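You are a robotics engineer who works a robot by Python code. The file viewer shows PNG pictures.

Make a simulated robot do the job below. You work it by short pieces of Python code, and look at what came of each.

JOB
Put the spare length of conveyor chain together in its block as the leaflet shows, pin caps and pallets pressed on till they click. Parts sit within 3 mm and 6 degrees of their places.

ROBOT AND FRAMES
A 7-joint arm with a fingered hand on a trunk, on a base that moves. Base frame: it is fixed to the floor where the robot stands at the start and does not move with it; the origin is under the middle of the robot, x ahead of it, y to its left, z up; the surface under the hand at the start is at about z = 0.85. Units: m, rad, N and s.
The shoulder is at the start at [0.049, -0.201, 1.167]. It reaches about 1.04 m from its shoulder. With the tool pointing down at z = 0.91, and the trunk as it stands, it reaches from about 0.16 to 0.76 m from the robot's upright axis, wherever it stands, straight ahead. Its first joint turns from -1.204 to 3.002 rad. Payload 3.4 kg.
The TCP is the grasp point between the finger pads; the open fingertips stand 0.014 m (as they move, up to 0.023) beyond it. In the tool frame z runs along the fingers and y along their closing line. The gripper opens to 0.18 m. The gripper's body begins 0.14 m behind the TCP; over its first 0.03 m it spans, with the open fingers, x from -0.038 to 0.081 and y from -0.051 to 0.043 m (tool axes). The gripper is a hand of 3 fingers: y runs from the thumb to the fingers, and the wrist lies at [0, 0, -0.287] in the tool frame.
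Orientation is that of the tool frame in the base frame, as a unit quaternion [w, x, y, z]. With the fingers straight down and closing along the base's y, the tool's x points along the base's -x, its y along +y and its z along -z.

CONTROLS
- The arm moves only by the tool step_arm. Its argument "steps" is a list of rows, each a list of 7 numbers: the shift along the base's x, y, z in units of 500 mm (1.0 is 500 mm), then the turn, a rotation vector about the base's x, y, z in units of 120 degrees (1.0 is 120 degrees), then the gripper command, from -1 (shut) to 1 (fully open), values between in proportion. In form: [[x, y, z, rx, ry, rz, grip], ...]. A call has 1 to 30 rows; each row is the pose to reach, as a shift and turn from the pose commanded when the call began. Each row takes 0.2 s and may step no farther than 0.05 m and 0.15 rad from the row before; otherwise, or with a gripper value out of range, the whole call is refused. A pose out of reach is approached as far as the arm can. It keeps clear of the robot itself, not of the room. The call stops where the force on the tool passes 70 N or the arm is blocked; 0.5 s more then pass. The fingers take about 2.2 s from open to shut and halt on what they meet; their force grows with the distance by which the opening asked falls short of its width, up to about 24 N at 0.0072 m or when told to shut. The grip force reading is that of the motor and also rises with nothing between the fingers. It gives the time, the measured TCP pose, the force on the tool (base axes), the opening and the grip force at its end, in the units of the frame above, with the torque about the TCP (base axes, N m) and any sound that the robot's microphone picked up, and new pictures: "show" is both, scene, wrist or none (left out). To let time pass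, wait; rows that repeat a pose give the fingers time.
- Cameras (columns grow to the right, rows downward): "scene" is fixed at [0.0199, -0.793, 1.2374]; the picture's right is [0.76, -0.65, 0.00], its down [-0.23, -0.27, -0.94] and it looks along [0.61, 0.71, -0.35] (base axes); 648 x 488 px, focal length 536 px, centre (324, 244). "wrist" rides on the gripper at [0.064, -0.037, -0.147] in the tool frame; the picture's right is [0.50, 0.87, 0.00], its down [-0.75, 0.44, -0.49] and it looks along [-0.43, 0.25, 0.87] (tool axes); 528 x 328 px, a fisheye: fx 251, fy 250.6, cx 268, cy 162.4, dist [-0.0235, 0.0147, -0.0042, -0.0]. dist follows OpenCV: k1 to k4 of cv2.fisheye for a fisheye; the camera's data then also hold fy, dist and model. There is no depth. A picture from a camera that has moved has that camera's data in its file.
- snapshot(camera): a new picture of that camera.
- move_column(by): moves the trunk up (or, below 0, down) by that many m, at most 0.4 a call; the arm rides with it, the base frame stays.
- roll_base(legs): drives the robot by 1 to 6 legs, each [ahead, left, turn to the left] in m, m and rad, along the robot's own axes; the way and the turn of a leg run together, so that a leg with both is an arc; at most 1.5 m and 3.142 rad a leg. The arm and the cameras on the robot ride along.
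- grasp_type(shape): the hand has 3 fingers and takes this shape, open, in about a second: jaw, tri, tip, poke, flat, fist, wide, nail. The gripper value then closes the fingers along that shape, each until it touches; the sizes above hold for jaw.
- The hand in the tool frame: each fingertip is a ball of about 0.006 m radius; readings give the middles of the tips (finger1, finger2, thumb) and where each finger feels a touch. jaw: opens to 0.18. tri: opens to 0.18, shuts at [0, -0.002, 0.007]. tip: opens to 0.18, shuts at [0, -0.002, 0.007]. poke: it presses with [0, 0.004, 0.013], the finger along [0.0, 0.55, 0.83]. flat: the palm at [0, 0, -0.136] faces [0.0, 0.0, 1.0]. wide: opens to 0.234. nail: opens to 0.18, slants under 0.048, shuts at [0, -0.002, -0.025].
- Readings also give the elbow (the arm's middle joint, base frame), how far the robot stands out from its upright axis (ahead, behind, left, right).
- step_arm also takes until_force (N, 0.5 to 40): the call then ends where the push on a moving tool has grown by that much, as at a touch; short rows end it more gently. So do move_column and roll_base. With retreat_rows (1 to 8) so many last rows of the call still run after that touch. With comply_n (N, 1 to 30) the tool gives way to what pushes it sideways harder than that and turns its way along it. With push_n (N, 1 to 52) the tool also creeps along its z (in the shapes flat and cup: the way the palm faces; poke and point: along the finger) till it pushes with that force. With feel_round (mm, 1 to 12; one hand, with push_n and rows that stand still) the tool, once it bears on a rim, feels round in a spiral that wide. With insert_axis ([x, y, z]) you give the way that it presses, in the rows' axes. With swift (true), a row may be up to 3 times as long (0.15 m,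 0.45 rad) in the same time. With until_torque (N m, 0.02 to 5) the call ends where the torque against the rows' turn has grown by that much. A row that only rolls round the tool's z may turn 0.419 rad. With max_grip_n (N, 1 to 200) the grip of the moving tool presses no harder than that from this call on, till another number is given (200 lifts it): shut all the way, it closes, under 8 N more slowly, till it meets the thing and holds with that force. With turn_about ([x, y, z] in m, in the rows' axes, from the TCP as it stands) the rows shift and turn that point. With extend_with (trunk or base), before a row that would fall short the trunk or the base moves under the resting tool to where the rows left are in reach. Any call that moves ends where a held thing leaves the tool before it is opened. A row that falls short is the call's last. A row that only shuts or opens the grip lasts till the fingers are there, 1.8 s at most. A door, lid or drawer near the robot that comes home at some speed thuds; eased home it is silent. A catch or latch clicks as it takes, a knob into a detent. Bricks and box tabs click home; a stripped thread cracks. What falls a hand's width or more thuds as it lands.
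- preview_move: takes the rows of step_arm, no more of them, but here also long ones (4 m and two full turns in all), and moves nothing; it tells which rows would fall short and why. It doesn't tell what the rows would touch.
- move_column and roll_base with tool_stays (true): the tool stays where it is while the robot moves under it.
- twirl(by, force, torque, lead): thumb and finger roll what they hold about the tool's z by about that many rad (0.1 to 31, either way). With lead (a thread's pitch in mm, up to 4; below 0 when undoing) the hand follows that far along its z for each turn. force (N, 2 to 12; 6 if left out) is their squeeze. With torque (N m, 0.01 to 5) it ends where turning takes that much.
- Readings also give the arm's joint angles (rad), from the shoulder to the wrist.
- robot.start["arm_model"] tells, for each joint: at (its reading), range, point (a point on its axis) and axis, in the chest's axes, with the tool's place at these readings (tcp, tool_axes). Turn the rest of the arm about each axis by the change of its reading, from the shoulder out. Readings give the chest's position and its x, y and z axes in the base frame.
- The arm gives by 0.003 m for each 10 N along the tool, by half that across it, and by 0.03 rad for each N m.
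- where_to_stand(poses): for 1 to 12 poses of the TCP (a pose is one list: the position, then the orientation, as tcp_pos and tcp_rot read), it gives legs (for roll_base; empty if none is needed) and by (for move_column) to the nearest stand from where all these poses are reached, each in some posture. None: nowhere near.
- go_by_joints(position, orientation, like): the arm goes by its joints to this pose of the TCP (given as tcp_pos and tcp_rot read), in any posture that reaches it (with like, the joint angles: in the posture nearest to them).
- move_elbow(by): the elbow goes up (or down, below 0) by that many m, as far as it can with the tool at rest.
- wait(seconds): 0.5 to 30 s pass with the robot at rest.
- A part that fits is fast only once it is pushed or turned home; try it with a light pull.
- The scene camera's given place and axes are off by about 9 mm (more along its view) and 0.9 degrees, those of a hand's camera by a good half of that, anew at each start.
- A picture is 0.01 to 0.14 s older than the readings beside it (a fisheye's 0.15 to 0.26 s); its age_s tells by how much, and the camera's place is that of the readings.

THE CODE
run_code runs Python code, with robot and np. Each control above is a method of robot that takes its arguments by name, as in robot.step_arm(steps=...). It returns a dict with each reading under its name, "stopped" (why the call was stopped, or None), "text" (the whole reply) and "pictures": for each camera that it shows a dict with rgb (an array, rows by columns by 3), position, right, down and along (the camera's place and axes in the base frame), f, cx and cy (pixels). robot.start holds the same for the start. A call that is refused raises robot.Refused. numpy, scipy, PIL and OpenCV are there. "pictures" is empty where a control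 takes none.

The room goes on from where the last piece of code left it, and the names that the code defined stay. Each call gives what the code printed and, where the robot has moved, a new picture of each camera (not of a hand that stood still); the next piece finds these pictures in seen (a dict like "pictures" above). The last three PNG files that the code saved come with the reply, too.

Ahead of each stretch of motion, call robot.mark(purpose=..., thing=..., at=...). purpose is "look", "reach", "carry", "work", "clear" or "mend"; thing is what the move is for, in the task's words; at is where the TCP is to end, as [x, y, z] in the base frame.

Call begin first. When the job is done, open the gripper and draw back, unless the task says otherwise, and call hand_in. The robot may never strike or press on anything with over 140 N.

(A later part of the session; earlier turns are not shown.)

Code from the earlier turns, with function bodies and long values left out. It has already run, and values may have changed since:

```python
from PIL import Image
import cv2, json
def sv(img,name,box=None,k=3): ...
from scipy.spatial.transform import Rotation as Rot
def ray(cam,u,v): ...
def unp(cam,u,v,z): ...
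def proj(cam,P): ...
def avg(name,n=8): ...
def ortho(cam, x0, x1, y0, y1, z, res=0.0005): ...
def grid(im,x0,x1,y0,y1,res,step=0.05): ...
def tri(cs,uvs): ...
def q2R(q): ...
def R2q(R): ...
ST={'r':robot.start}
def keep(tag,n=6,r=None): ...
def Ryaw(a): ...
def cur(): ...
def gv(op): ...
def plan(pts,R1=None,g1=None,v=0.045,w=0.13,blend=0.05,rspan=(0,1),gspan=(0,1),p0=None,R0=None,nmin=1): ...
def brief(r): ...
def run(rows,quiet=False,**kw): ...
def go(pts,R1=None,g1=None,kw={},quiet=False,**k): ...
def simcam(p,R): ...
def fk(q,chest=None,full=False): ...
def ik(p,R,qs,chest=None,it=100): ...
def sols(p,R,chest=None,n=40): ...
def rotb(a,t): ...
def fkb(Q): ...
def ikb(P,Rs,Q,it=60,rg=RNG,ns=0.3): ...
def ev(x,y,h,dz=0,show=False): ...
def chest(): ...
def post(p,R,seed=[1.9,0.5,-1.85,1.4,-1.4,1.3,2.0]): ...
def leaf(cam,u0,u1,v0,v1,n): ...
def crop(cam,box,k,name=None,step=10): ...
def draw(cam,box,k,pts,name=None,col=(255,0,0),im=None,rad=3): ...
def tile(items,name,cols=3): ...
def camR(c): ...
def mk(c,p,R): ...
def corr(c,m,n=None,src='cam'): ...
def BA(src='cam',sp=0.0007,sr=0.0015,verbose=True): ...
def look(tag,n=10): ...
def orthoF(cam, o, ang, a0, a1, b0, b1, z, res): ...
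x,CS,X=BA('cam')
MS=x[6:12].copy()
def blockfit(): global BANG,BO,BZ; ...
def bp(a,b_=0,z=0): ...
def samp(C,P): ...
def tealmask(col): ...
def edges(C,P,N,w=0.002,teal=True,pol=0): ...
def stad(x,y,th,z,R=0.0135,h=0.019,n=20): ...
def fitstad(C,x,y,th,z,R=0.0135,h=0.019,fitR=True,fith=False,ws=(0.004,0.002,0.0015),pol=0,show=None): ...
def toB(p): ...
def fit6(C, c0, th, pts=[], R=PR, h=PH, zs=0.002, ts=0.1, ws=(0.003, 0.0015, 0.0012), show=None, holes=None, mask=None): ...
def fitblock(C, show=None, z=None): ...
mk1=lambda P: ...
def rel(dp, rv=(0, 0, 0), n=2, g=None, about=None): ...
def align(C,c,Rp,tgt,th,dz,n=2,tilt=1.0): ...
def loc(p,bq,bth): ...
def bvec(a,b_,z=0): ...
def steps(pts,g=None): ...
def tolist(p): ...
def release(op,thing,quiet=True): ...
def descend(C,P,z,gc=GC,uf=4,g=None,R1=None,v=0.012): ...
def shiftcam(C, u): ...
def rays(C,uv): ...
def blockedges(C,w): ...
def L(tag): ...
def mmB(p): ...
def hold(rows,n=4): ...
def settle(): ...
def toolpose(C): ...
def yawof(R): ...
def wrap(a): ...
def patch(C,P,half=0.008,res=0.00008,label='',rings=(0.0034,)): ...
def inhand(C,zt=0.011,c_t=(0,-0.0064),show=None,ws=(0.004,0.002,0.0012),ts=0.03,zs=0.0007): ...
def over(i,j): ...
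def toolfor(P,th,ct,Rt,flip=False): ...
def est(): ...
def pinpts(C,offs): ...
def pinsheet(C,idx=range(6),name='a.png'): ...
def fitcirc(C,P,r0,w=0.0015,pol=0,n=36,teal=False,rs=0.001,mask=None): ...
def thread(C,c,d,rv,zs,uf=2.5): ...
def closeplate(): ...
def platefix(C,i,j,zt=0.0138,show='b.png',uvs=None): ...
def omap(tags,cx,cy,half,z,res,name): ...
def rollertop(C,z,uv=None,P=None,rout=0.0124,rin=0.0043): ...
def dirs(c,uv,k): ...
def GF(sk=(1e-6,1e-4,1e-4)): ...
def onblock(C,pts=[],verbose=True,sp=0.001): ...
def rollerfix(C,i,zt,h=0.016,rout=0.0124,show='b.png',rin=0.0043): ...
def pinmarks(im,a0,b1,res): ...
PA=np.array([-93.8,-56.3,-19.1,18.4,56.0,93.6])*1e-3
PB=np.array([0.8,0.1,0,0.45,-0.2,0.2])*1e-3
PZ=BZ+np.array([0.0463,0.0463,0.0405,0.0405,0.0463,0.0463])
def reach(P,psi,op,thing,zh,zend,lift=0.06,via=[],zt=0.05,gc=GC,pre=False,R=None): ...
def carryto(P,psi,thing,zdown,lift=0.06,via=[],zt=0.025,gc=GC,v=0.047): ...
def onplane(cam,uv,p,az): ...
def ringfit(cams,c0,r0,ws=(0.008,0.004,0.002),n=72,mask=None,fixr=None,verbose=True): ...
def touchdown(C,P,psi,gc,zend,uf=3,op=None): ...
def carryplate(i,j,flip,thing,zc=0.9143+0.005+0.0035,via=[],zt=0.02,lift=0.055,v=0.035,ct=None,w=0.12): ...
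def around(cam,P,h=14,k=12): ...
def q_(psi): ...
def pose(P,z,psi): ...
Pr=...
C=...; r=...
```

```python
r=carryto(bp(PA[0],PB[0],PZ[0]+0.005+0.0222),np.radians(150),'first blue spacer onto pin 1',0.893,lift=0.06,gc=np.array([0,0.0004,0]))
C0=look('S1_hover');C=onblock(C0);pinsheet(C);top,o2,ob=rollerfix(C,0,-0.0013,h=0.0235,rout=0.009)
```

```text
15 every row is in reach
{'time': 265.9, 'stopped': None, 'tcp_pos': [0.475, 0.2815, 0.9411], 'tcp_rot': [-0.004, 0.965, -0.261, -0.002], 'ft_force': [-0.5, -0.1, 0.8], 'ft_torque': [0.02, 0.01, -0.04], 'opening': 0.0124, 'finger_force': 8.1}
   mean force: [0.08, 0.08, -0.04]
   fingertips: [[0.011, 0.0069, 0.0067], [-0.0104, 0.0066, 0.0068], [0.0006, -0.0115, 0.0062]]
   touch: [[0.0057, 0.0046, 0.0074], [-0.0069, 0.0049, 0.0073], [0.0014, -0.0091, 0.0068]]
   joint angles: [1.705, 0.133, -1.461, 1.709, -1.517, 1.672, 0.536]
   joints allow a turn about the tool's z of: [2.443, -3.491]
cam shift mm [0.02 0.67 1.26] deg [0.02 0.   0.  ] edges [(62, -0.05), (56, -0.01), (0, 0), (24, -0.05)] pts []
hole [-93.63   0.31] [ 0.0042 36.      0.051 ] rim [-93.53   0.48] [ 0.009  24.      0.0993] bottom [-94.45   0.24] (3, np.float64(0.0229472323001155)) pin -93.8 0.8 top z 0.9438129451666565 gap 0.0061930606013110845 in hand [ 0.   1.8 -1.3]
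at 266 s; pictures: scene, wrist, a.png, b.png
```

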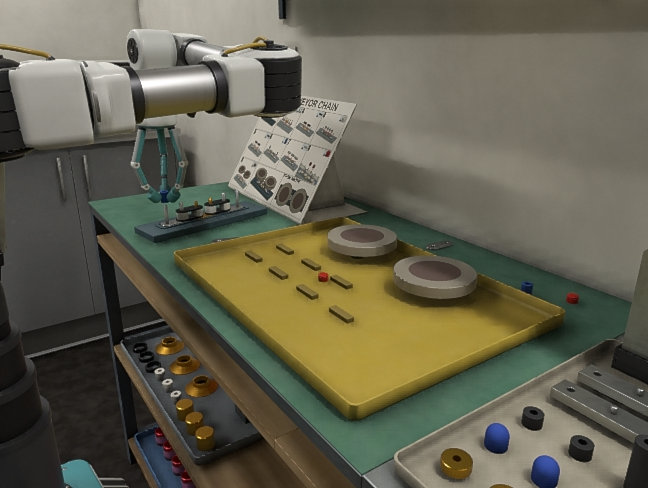

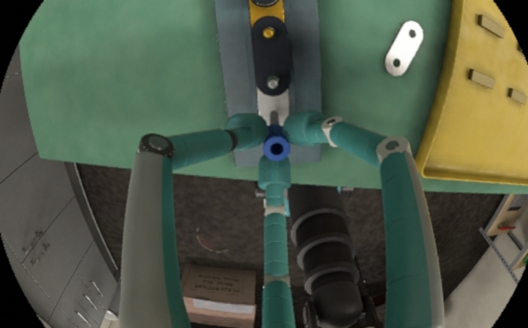

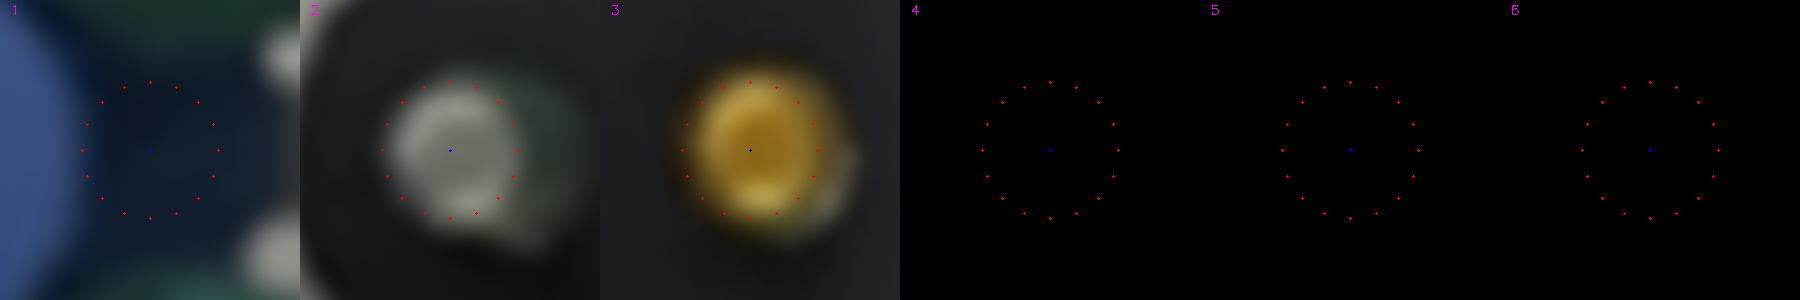

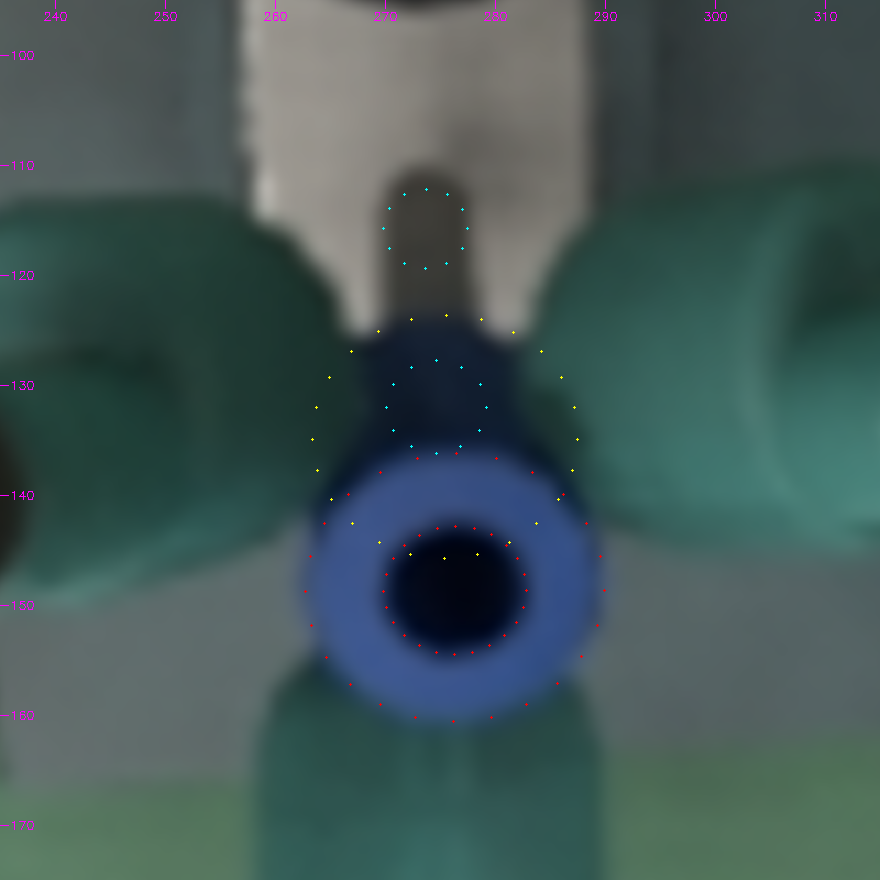

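```python
r=thread(C,top,bvec(0.0001,0.0006),[0,0,0],[3,6,9,13,18,23,28,33,38,43,47.5,50],uf=4)
C0=look('S1_down');sv(C0['rgb'],'a.png',box=(200,70,350,200),k=6)
```

```text
{'time': 267.4, 'stopped': "stopped in row 5: the force on the tool changed by as much as was asked; the commanded pose now lies on the row's line, as far along as the tool got", 'tcp_pos': [0.4752, 0.2845, 0.9342], 'tcp_rot': [-0.004, 0.965, -0.261, -0.002], 'ft_force': [-0.5, -0.4, 1.6], 'ft_torque': [0.0, 0.01, 0.03], 'opening': 0.0128, 'finger_force': 7.6}
   fingertips: [[0.011, 0.0069, 0.0067], [-0.011, 0.0055, 0.0067], [0.0006, -0.0115, 0.0062]]
   touch: [[0.0073, 0.0049, 0.0065], [-0.0077, 0.005, 0.0075], [0.001, -0.0082, 0.0073]]
   joint angles: [1.696, 0.129, -1.47, 1.705, -1.527, 1.663, 0.534]
   joints allow a turn about the tool's z of: [2.443, -3.491]
   stopped in row 5: the force on the tool changed by as much as was asked; the commanded pose now lies on the row's line, as far along as the tool got
at 267 s; pictures: scene, wrist, a.png
```

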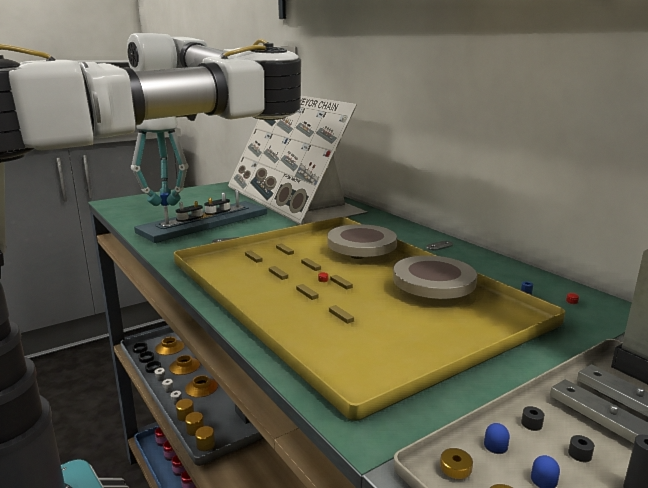

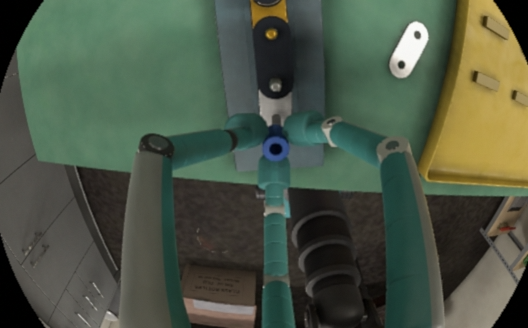

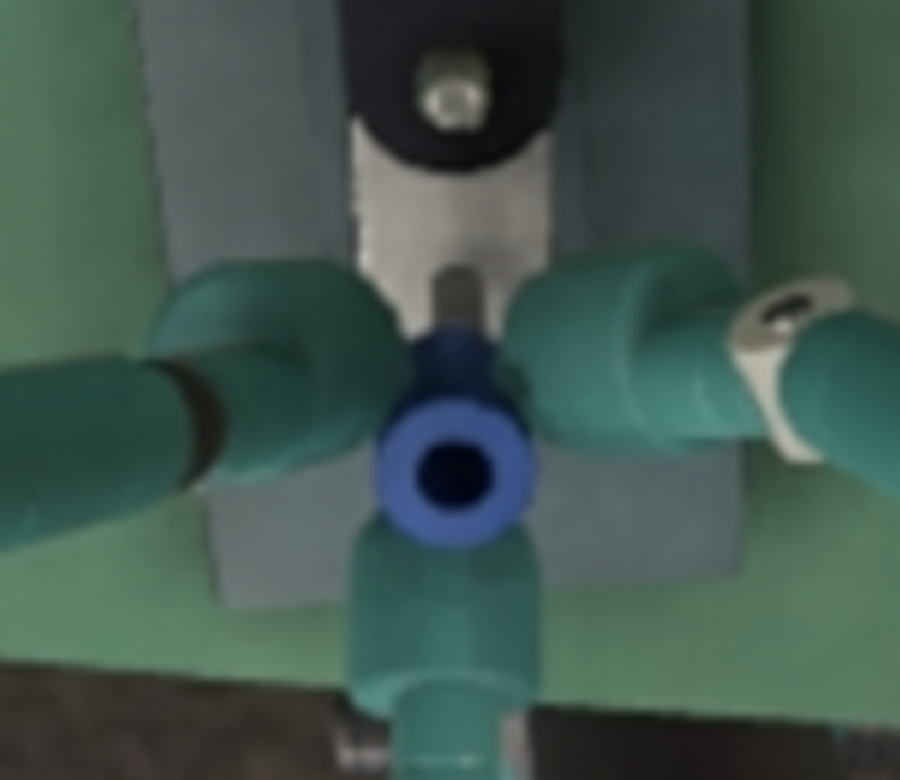

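```python
C=onblock(C0);pinsheet(C);top,o2,ob=rollerfix(C,0,-0.0013,h=0.0235,rout=0.009)
```

```text
cam shift mm [0.28 0.51 0.56] deg [ 0.01  0.   -0.  ] edges [(61, -0.04), (59, -0.02), (0, 0), (24, 0.08)] pts []
hole [-93.13   2.78] [ 0.0042 36.      0.0667] rim [-92.99   2.59] [ 0.009  24.      0.1199] bottom [-93.56   2.72] (2, np.float64(1.0628780841570595e-09)) pin -93.8 0.8 top z 0.9364656235449521 gap -0.001154261020393288 in hand [-0.4  1.2 -1.3]
at 267 s; pictures: a.png, b.png
```

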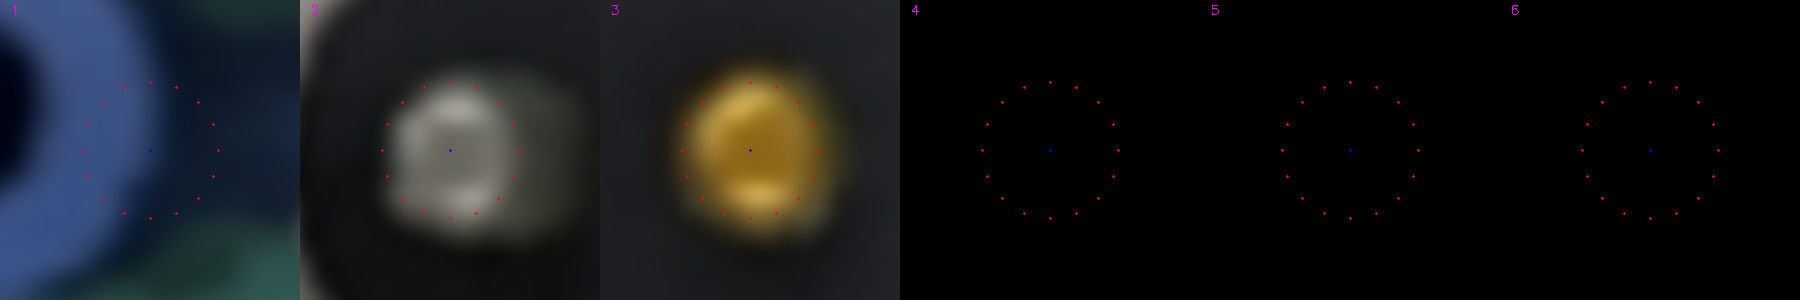

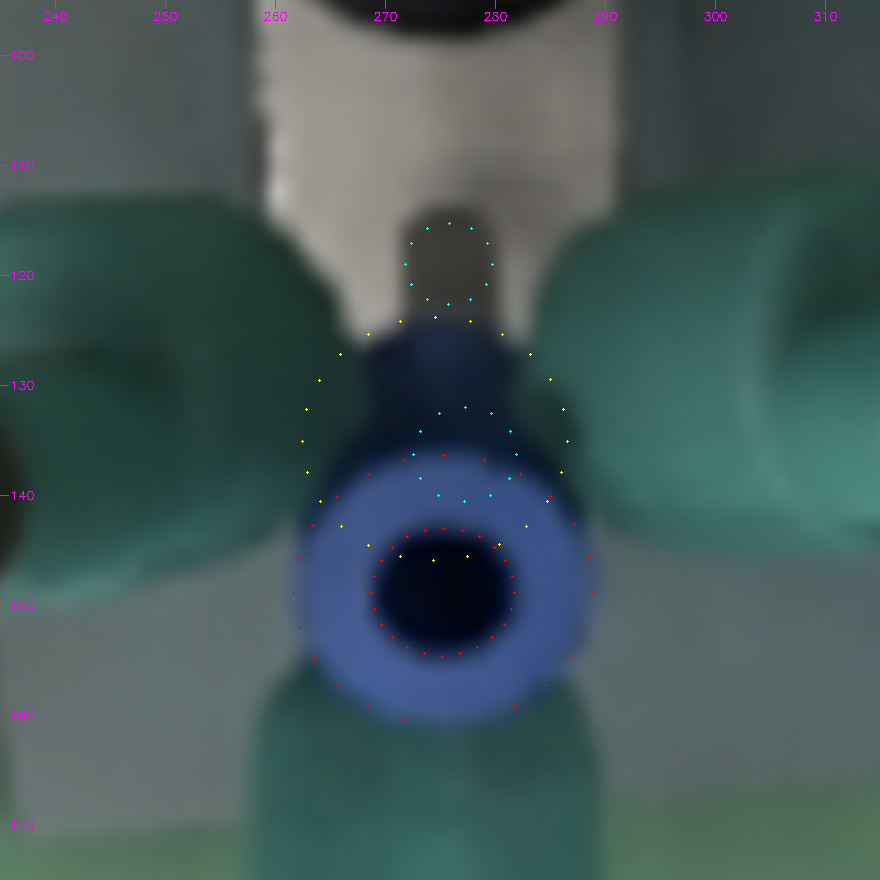

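```python
r=thread(C,top,bvec(-0.0004,-0.0019),[0,0,0],[-1,-1,1,3,6,11,16,21,26,31,36,40,42.7],uf=4)
C0=look('S1_down2');sv(C0['rgb'],'a.png',box=(200,70,350,200),k=6)
```

```text
{'time': 270.3, 'stopped': None, 'tcp_pos': [0.475, 0.2814, 0.8904], 'tcp_rot': [-0.004, 0.965, -0.26, -0.001], 'ft_force': [0.0, 0.4, 3.1], 'ft_torque': [0.01, -0.01, -0.03], 'opening': 0.0134, 'finger_force': 7.7}
   fingertips: [[0.011, 0.0069, 0.0067], [-0.0109, 0.0065, 0.0073], [0.0006, -0.0115, 0.0062]]
   touch: [[0.0072, 0.0057, 0.0078], [-0.007, 0.0056, 0.0069], [0.0014, -0.0081, 0.0066]]
   joint angles: [1.641, 0.14, -1.52, 1.719, -1.59, 1.614, 0.534]
   joints allow a turn about the tool's z of: [2.443, -3.491]
at 270 s; pictures: scene, wrist, a.png
```

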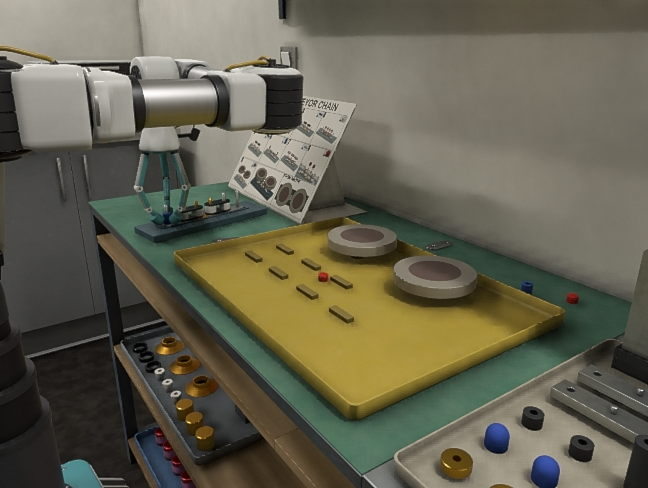

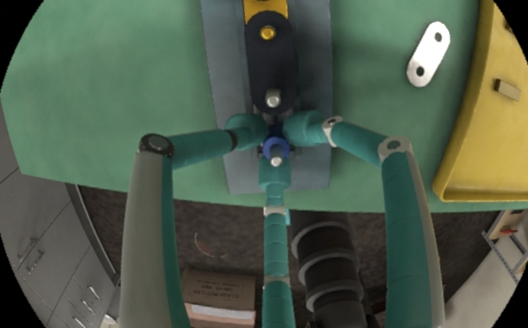

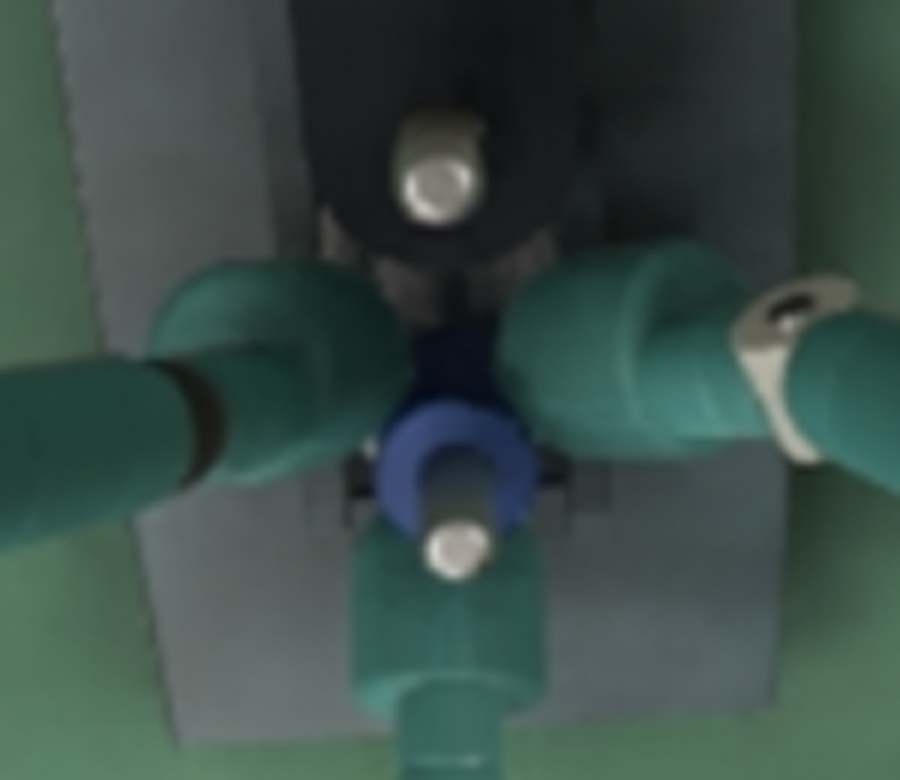

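```python
crop(L('S1_hover'),(220,160,420,328),5,'a.png',step=20)
print(robot.start['text'])
im=robot.start['pictures']['scene']['rgb'];S=corr(avg('scene',8),MS)
g=lambda i:(255*(i/255.)**0.6).astype(np.uint8)
Image.fromarray(cv2.resize(np.concatenate([g(im)[:,:330],g(S['rgb'])[:,:330]],1),None,fx=2,fy=2,interpolation=cv2.INTER_CUBIC)).save('b.png')
```

```text
time: 0.0
tcp_pos: [0.3864, -0.3561, 1.128]
tcp_rot: [0.0, 0.0, 1.0, 0.001]
ft_force: [-0.2, 0.2, -0.6]
ft_torque: [-0.01, 0.02, -0.02]
opening: 0.18
finger_force: 0.0
shape: jaw
fingertips: [[0.0833, 0.0484, 0.0073], [-0.0834, 0.0481, 0.0069], [-0.0002, -0.0954, 0.0068]]
joint angles: [0.154, 2.175, 0.188, 1.892, -0.927, 1.592, 1.941]
elbow: [0.0645, -0.5157, 1.3921]
trunk travel left (down, up): [-0.275, 0.267]
robot x, y, heading: [-0.0046, -0.0029, -0.001]
stands out: [0.479, 0.256, 0.239, 0.605]
chest position: [0.0311, -0.0066, 1.1683]
chest axes: [[0.9952, 0.0005, -0.0978], [0.0, 1.0, 0.0054], [0.0978, -0.0053, 0.9952]]
at 270 s; pictures: a.png, b.png
```

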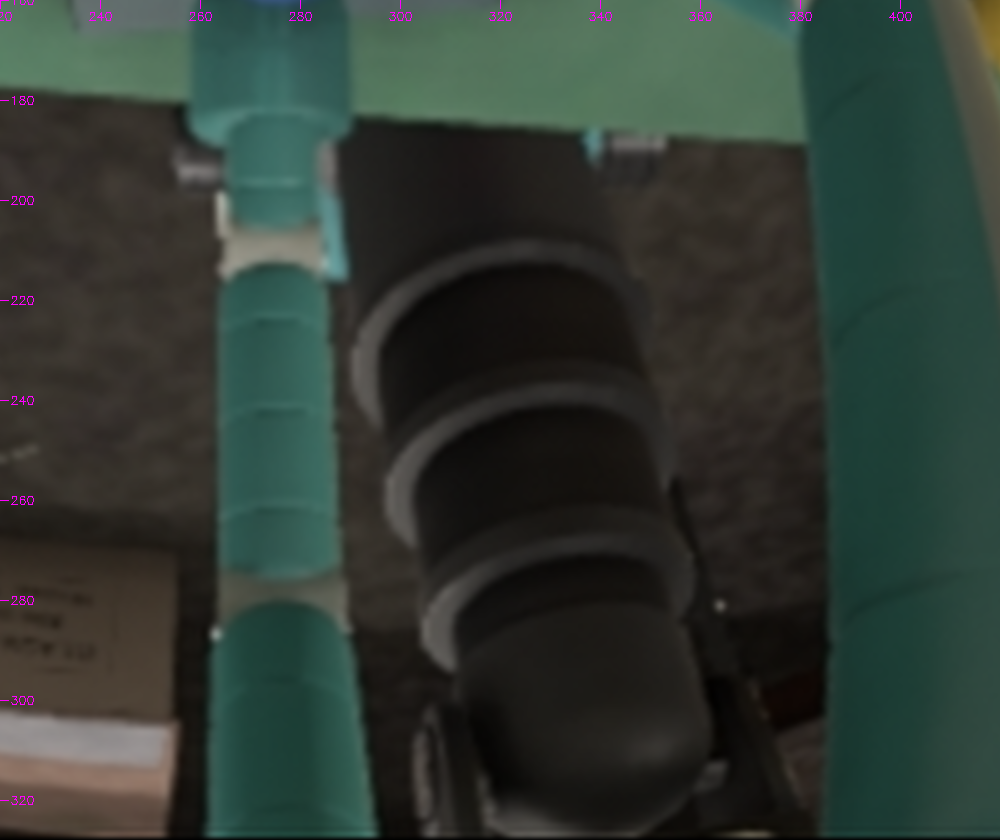

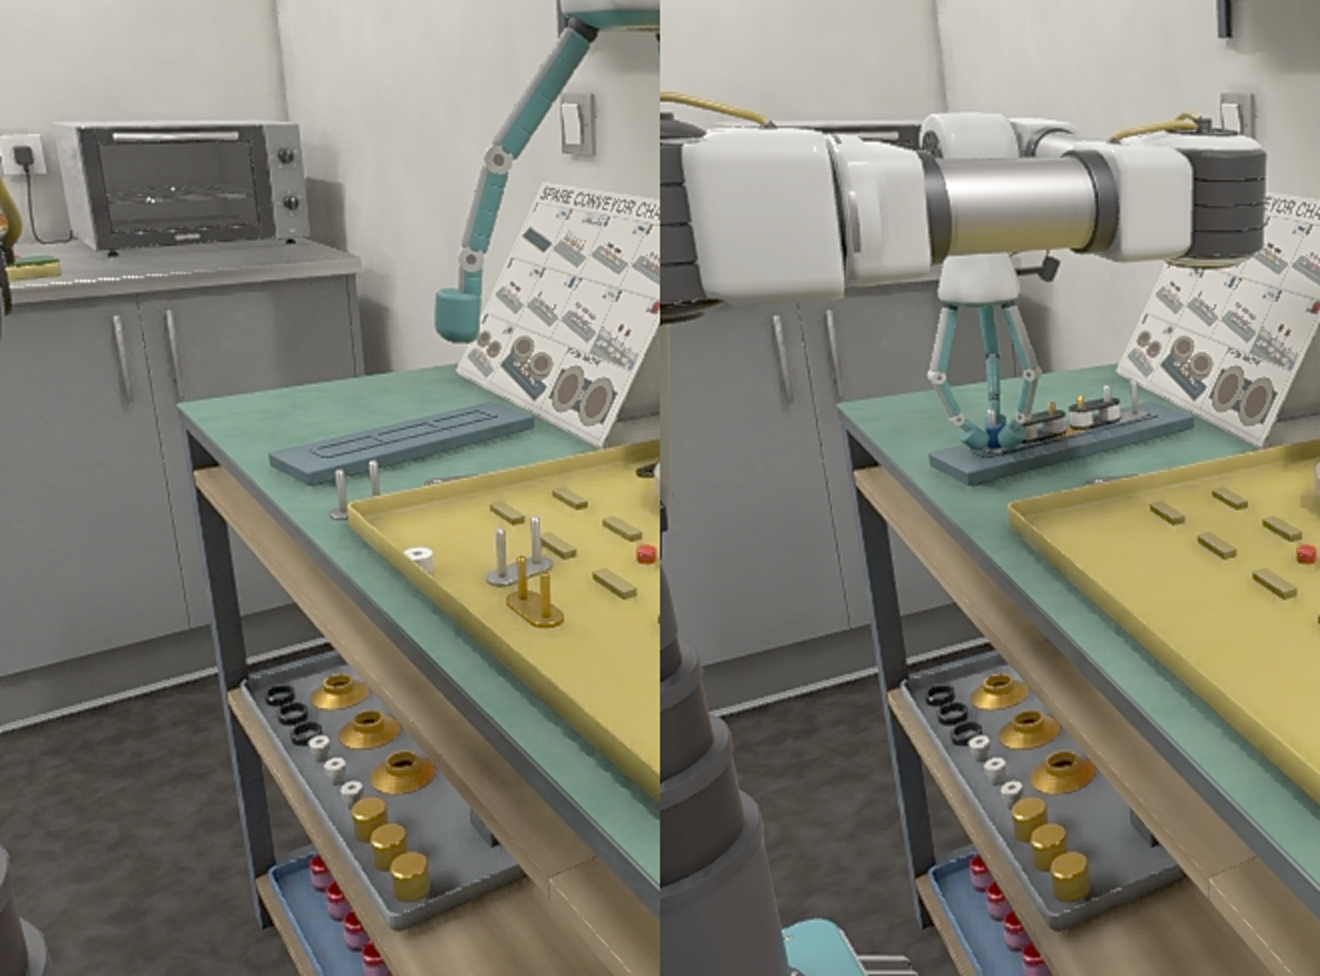

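```python
p0,R0=cur();sh=np.array([0.124,-0.049])
for nm,psi in (('g3',173),('C2',124)):
    u=(X[nm][:2]-sh);D=np.linalg.norm(u);u/=D;print(nm,D)
    for dd in np.arange(0.73,0.86,0.01):
        tg=np.r_[sh+u*dd,0.90];rv=Rot.from_matrix(Ryaw(np.radians(psi))@R0.T).as_rotvec()
        t=robot.preview_move(steps=steps([[0,0,0.07],np.r_[tg-p0,rv]]))['text'].split('\n')[0]
        print('  %.2f'%dd,t[t.find('short by'):t.find('; with extend')] if 'short by' in t else t)
```

```text
g3 0.7549082725735624
  0.73 every row is in reach
  0.74 every row is in reach
  0.75 short by 0.009 m and 0.0 rad; another posture of the arm reaches the last pose
  0.76 short by 0.021 m and 0.017 rad; the last pose is in reach with the trunk moved by -0.05 m
  0.77 short by 0.034 m and 0.017 rad; the last pose is in reach with the trunk moved by -0.05 m
  0.78 short by 0.046 m and 0.035 rad; the last pose is in reach with the trunk moved by -0.1 m
  0.79 short by 0.06 m and 0.035 rad; the last pose is in reach with the trunk moved by -0.15 m
  0.80 short by 0.073 m and 0.052 rad; the last pose is in reach with the trunk moved by -0.15 m
  0.81 short by 0.086 m and 0.052 rad; the last pose is in reach with the trunk moved by -0.2 m
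  0.82 short by 0.097 m and 0.07 rad; the last pose is in reach with the trunk moved by -0.25 m
  0.83 short by 0.11 m and 0.07 rad; no clear posture reaches the last pose from here; it does with the base 0.1 m ahead and 0.0 to the left and the trunk moved by -0.15; it does with the tool turned by [-0.07, -0.524, 0.0] rad about the base axes
  0.84 short by 0.123 m and 0.07 rad; no clear posture reaches the last pose from here; it does with the base 0.1 m ahead and 0.0 to the left and the trunk moved by -0.15; it does with the tool turned by [-0.07, -0.524, 0.0] rad about the base axes
  0.85 short by 0.133 m and 0.07 rad; no clear posture reaches the last pose from here; it does with the base 0.2 m ahead and 0.0 to the left
C2 0.8165831447736406
  0.73 every row is in reach
  0.74 every row is in reach
  0.75 every row is in reach
  0.76 short by 0.014 m and 0.017 rad; the last pose is in reach with the trunk moved by -0.05 m
  0.77 short by 0.027 m and 0.017 rad; the last pose is in reach with the trunk moved by -0.05 m
  0.78 short by 0.04 m and 0.017 rad; the last pose is in reach with the trunk moved by -0.1 m
  0.79 short by 0.053 m and 0.035 rad; the last pose is in reach with the trunk moved by -0.15 m
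  0.80 short by 0.067 m and 0.052 rad; the last pose is in reach with the trunk moved by -0.2 m
  0.81 short by 0.079 m and 0.052 rad; no clear posture reaches the last pose from here; it does with the base 0.1 m ahead and 0.0 to the left and the trunk moved by -0.15; it does with the tool turned by [-0.105, -0.506, 0.0] rad about the base axes
  0.82 short by 0.092 m and 0.052 rad; no clear posture reaches the last pose from here; it does with the base 0.1 m ahead and 0.0 to the left and the trunk moved by -0.15; it does with the tool turned by [-0.105, -0.506, 0.0] rad about the base axes
  0.83 short by 0.101 m and 0.07 rad; no clear posture reaches the last pose from here; it does with the base 0.071 m ahead and -0.071 to the left and the trunk moved by -0.15; it does with the tool turned by [-0.105, -0.506, 0.0] rad about the base axes
  0.84 short by 0.112 m and 0.07 rad; no clear posture reaches the last pose from here; it does with the base 0.2 m ahead and 0.0 to the left
  0.85 short by 0.125 m and 0.07 rad; no clear posture reaches the last pose from here; it does with the base 0.2 m ahead and 0.0 to the left
at 270 s; pictures: scene, wrist
```

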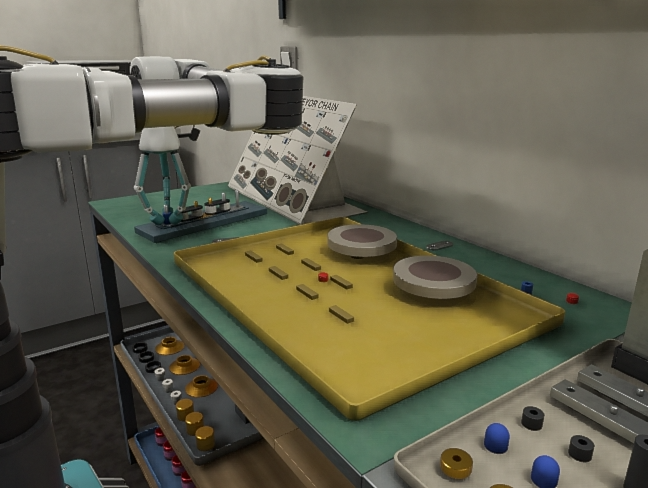

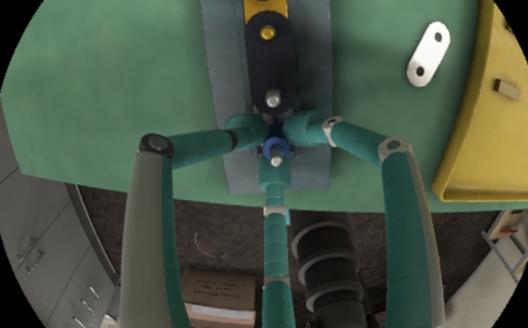

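```python
r=release(0.026,'first blue spacer')
robot.mark(purpose='reach',thing='second blue spacer',at=[0.7933,-0.3962,0.872])
p0,R0=cur()
rows=plan([p0+[0,0,0.07],np.array([0.72,-0.355,1.06])],Ryaw(np.radians(94)),gv(0.029),rspan=(0.1,0.95),gspan=(0.15,0.5),blend=0.04,v=0.047)
t=robot.preview_move(steps=rows)['text'].split('\n')[0];print(len(rows),t)
if 'every row' in t:
    r=run(rows)
    r=robot.move_column(by=-0.11);ST['r']=r;print(r['text'])
```

```text
18 every row is in reach
{'time': 275.6, 'stopped': 'stopped in row 18: the arm was blocked (hand on something outside); the commanded pose is now the measured one', 'tcp_pos': [0.7047, -0.3238, 1.0504], 'tcp_rot': [0.01, 0.737, -0.676, -0.006], 'ft_force': [0.2, -0.9, -0.4], 'ft_torque': [-0.03, 0.01, 0.0], 'opening': 0.0288, 'finger_force': 0.1}
   fingertips: [[0.0165, 0.0105, 0.0074], [-0.0178, 0.0116, 0.0068], [-0.0001, -0.0211, 0.0078]]
   joint angles: [1.89, 0.942, -1.429, 0.944, -1.667, 1.925, -0.096]
   joints allow a turn about the tool's z of: [3.142, -2.793]
   the wrist leant on something, up to 56 N
   hardest press of base, trunk or arm so far: 53 N
   stops so far: 1
   stopped in row 18: the arm was blocked (hand on something outside); the commanded pose is now the measured one
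time: 277.6
tcp_pos: [0.7067, -0.3212, 0.9422]
tcp_rot: [0.006, 0.739, -0.674, -0.003]
ft_force: [-0.2, 0.6, -0.8]
ft_torque: [0.01, 0.0, 0.0]
opening: 0.0288
finger_force: 0.1
shape: tip
fingertips: [[0.0165, 0.0105, 0.0074], [-0.0178, 0.0116, 0.0068], [-0.0001, -0.0211, 0.0078]]
joint angles: [1.934, 1.045, -1.216, 1.14, -1.724, 2.014, -0.023]
elbow: [0.385, -0.3709, 1.0913]
the wrist leant on something, up to 13 N
trunk travel left (down, up): [-0.166, 0.377]
robot x, y, heading: [0.0745, 0.1507, -0.002]
stands out: [0.706, 0.28, 0.267, 0.607]
chest position: [0.1529, 0.144, 1.0588]
chest axes: [[0.9682, -0.0008, -0.2502], [0.0024, 1.0, 0.0059], [0.2502, -0.0063, 0.9682]]
hardest press of base, trunk or arm so far: 53 N
stops so far: 1
at 278 s; hardest press of base, trunk or arm so far: 53 N; pictures: scene, wrist
```

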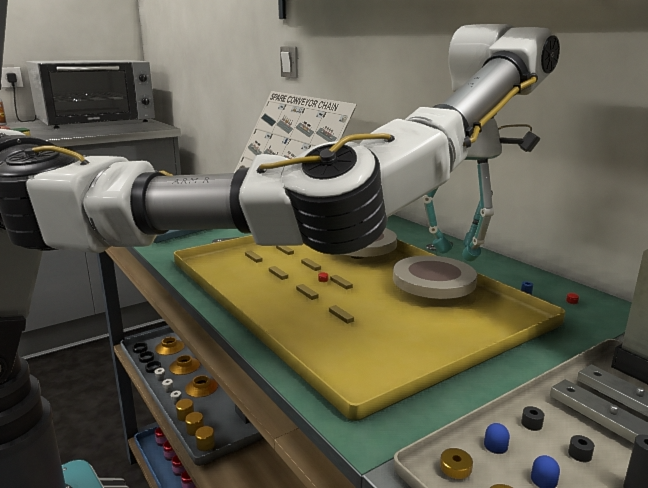

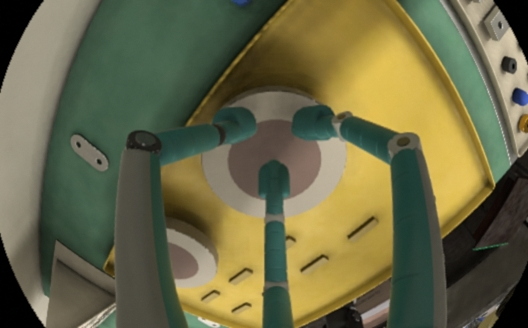

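```python
S=corr(avg('scene',12),MS)
S2_=dict(S);S2_['rgb']=(255*np.clip(S['rgb']/200.,0,1)**0.55).astype(np.uint8)
crop(S2_,(250,0,648,140),4,'a.png',step=20)
S0=corr(robot.start['pictures']['scene'],MS) if True else None
S0_=dict(S0);S0_['rgb']=(255*np.clip(S0['rgb']/200.,0,1)**0.55).astype(np.uint8)
crop(S0_,(250,0,648,140),4,'b.png',step=20)
wn=np.array([np.cos(np.radians(-5.5)),np.sin(np.radians(-5.5)),0]);w0=np.array([0.94,-0.09,0])
def onwall(uv,off=0):
    d=ray(S,*uv);o=S['position'];return o+d*((w0-wn*off-o)@wn)/(d@wn)
for uv in [(283,18),(283,0),(330,30),(500,30),(640,30),(640,0),(330,0)]: print(uv,onwall(uv).round(3),onwall(uv,0.2).round(3))
print(proj(S,np.array([[0.7047,-0.3238,1.337],[0.7047,-0.3238,1.41],[0.7067,-0.3212,1.229],[0.7067,-0.3212,1.30]])))
```

```text
(283, 18) [1.002 0.557 1.311] [0.771 0.238 1.294]
(283, 0) [1.002 0.555 1.358] [0.771 0.237 1.33 ]
(330, 30) [0.98  0.323 1.275] [0.753 0.06  1.267]
(500, 30) [ 0.929 -0.205  1.266] [ 0.715 -0.344  1.26 ]
(640, 30) [ 0.905 -0.451  1.261] [ 0.696 -0.533  1.256]
(640, 0) [ 0.906 -0.443  1.301] [ 0.697 -0.526  1.287]
(330, 0) [0.98  0.324 1.345] [0.754 0.06  1.32 ]
[[489.0639 -32.0532]
 [495.2997 -95.1017]
 [479.8751  53.3951]
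 [485.2877  -1.5811]]
at 278 s; hardest press of base, trunk or arm so far: 53 N; pictures: a.png, b.png
```

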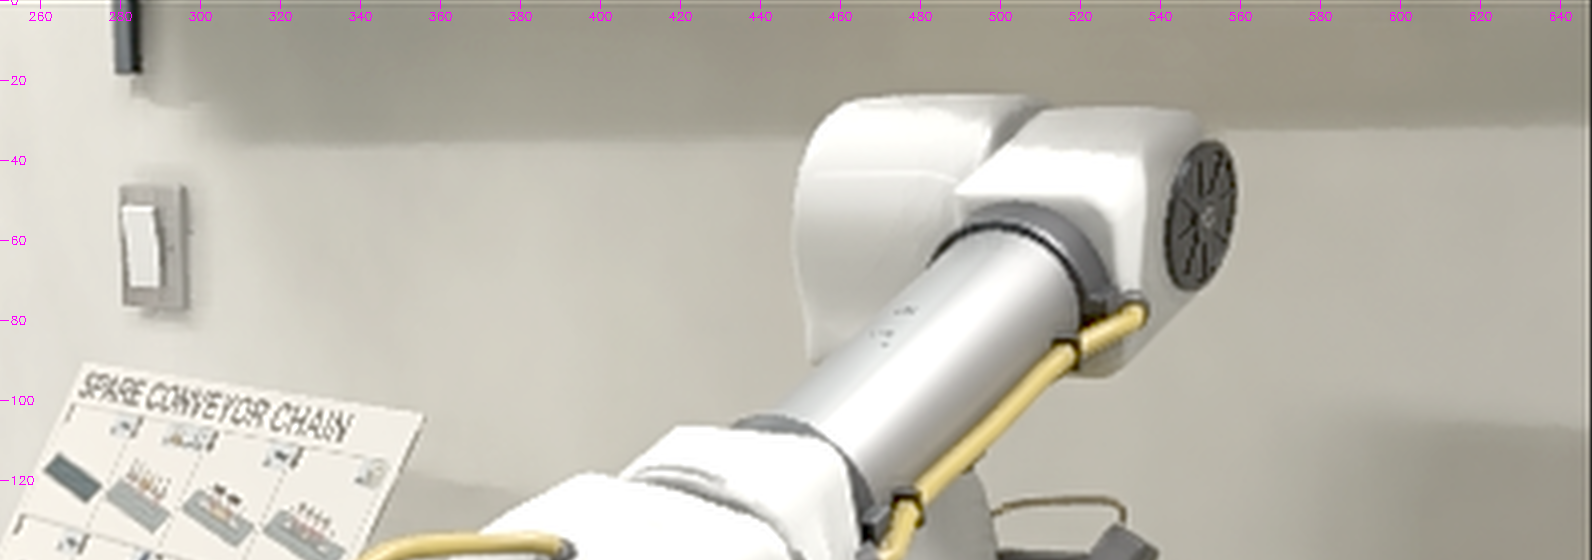

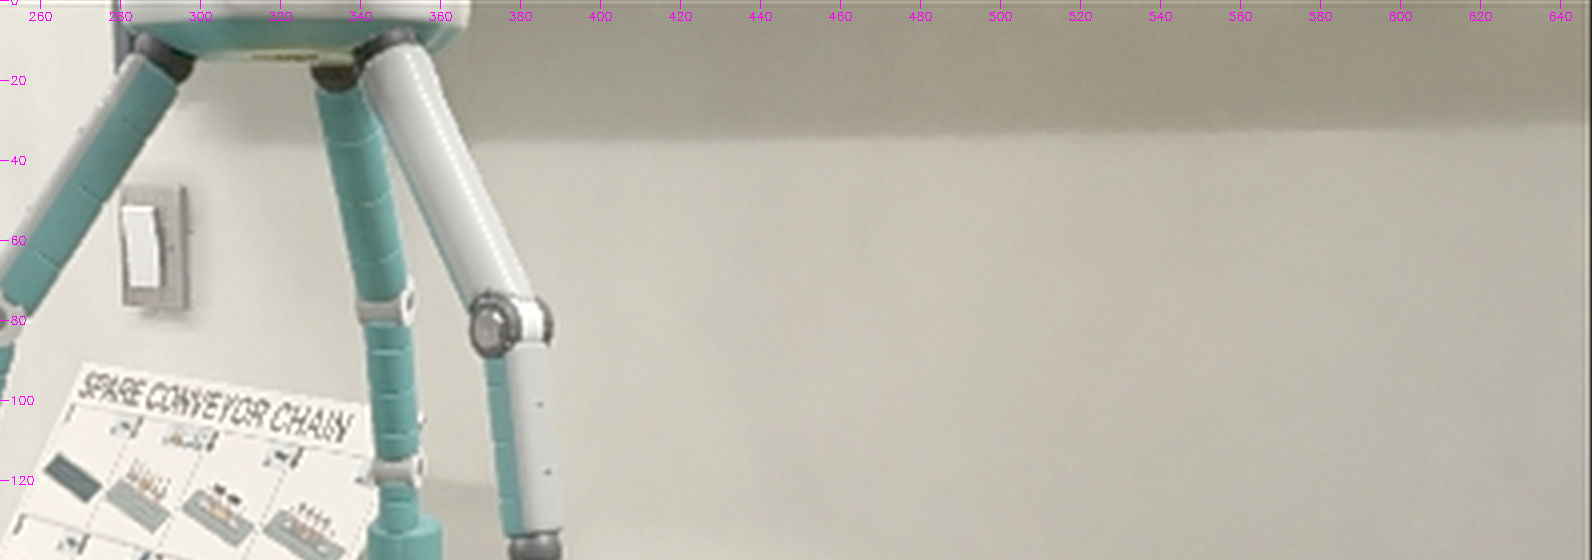

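```python
ZMAX=0.995
Rg=Ryaw(np.radians(94));tg=np.r_[X['S2'][:2],0.897]
p0,R0=cur()
rows=plan([tg+[0,0,0.03],tg],Rg,blend=0.025,v=0.035)
t=robot.preview_move(steps=rows)['text'].split('\n')[0];print(len(rows),t)
print(post(tg,Rg,ST['r']['joint angles']))
if 'every row' in t:
    r=run(hold(rows,4));print(r['elbow'])
    C=look('S2_pre');Pr=rollertop(C,0.8726,P=X['S2'],rout=0.009);sv(C['rgb'],'a.png',k=2.5)
    draw(C,(235,95,315,175),10,[Pr],'b.png')
```

```text
6 every row is in reach
(array([ 2.0802,  0.7894, -1.7559,  0.4334, -1.4953,  1.7348, -0.4382]), np.float64(2.841905753378188e-14), array([ 0.4544, -0.3022,  1.1238]))
{'time': 279.6, 'stopped': None, 'tcp_pos': [0.7961, -0.3958, 0.8947], 'tcp_rot': [0.004, 0.73, -0.683, -0.003], 'ft_force': [0.0, 0.3, -0.6], 'ft_torque': [-0.01, -0.01, -0.02], 'opening': 0.0288, 'finger_force': 0.0}
   mean force: [-0.01, -0.09, -0.02]
   fingertips: [[0.0165, 0.0105, 0.0074], [-0.0178, 0.0116, 0.0068], [-0.0001, -0.0211, 0.0078]]
   joint angles: [1.972, 0.792, -1.321, 0.468, -1.855, 1.827, -0.419]
   joints allow a turn about the tool's z of: [3.316, -2.443]
   hardest press of base, trunk or arm so far: 53 N
   stops so far: 1
[0.4538, -0.3063, 1.1069]
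numpy/_core/fromnumeric.py:3860: RuntimeWarning: Mean of empty slice.
  return _methods._mean(a, axis=axis, dtype=dtype,
numpy/_core/_methods.py:144: RuntimeWarning: invalid value encountered in scalar divide
  ret = ret.dtype.type(ret / rcount)
hole [ 0.7935 -0.3963  0.8726] [ 0.0061 31.      0.2227] rim [ 0.7908 -0.3959  0.8726] [0.009 0.      nan]
at 280 s; hardest press of base, trunk or arm so far: 53 N; pictures: scene, wrist, a.png, b.png
```

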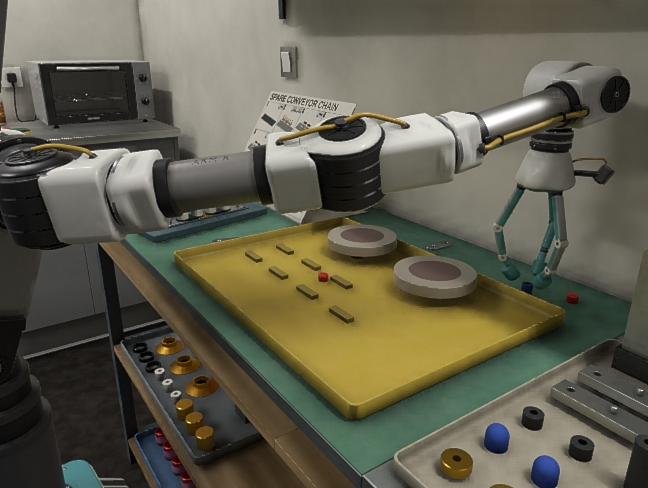

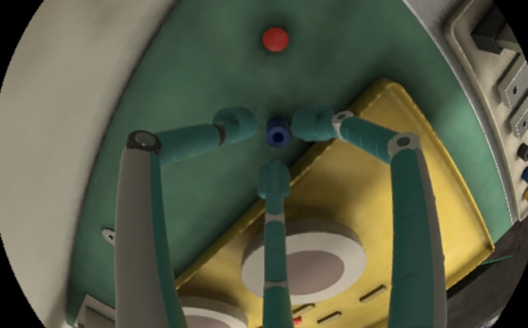

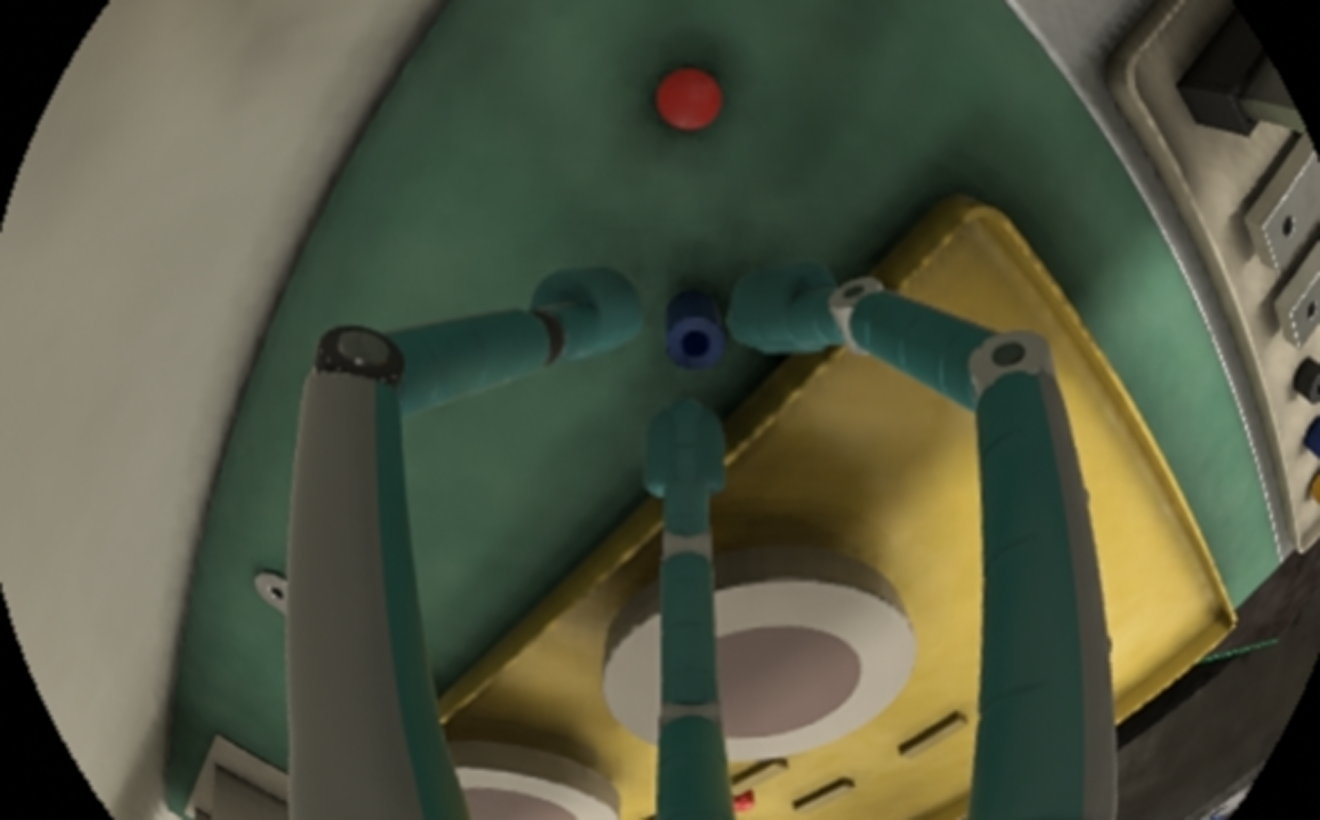

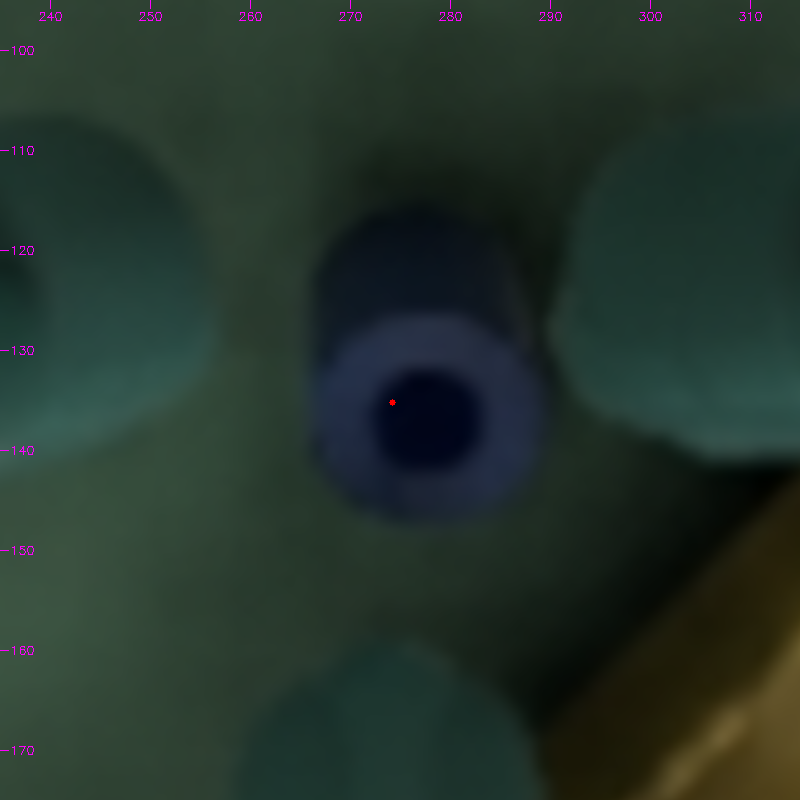

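```python
Pr=fitcirc(C,unp(C,277.7,137,0.8726),0.0043,w=0.0012)[0];print(Pr,'C2',unp(C,275.7,39.5,0.860))
r=descend(C,Pr,0.8725,gc=np.array([0.0002,0.0002,0]),uf=3);brief(r)
if not r['stopped']:
    r=run([[0,0,0,0,0,0,-1]],max_grip_n=8)
    C=look('S2_grip');p,R=toolpose(C);print(p)
    P=fitcirc(C,p+R@[0,0.001,0],0.0043,w=0.0013)[0];print('in hand',(R.T@(P-p)*1e3).round(1))
    sv(C['rgb'],'a.png',box=(200,70,350,200),k=6)
```

```text
[ 0.7904 -0.3965  0.8726] C2 [ 0.8319 -0.4555  0.86  ]
lateral mm [-4.34  0.79  0.  ]
{'time': 281.7, 'stopped': None, 'tcp_pos': [0.7885, -0.3945, 0.871], 'tcp_rot': [0.004, 0.731, -0.682, -0.002], 'ft_force': [-0.6, 0.5, 0.0], 'ft_torque': [0.0, 0.01, -0.02], 'opening': 0.0288, 'finger_force': 0.1}
   fingertips: [[0.0165, 0.0105, 0.0074], [-0.0178, 0.0116, 0.0068], [-0.0001, -0.0211, 0.0078]]
   joint angles: [1.918, 0.848, -1.309, 0.578, -1.827, 1.808, -0.363]
   joints allow a turn about the tool's z of: [3.316, -2.618]
   hardest press of base, trunk or arm so far: 53 N
   stops so far: 1
{'time': 282.9, 'stopped': None, 'tcp_pos': [0.7886, -0.3943, 0.871], 'tcp_rot': [0.003, 0.73, -0.683, -0.003], 'ft_force': [-0.7, 0.1, 0.5], 'ft_torque': [0.01, 0.01, -0.01], 'opening': 0.0127, 'finger_force': 8.1}
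   mean force: [0.17, -0.29, 0.2]
   fingertips: [[0.0123, 0.0068, 0.0073], [-0.01, 0.0061, 0.0072], [0.0002, -0.0128, 0.0065]]
   touch: [[0.0093, 0.005, 0.0062], [-0.0055, 0.0041, 0.0074], [-0.0004, -0.0081, 0.0077]]
   joint angles: [1.918, 0.848, -1.309, 0.578, -1.827, 1.808, -0.363]
   joints allow a turn about the tool's z of: [3.316, -2.618]
   hardest press of base, trunk or arm so far: 53 N
   stops so far: 1
[ 0.7888 -0.3947  0.8737]
in hand [ 1.3  0.4 -0. ]
at 283 s; hardest press of base, trunk or arm so far: 53 N; pictures: scene, wrist, a.png
```

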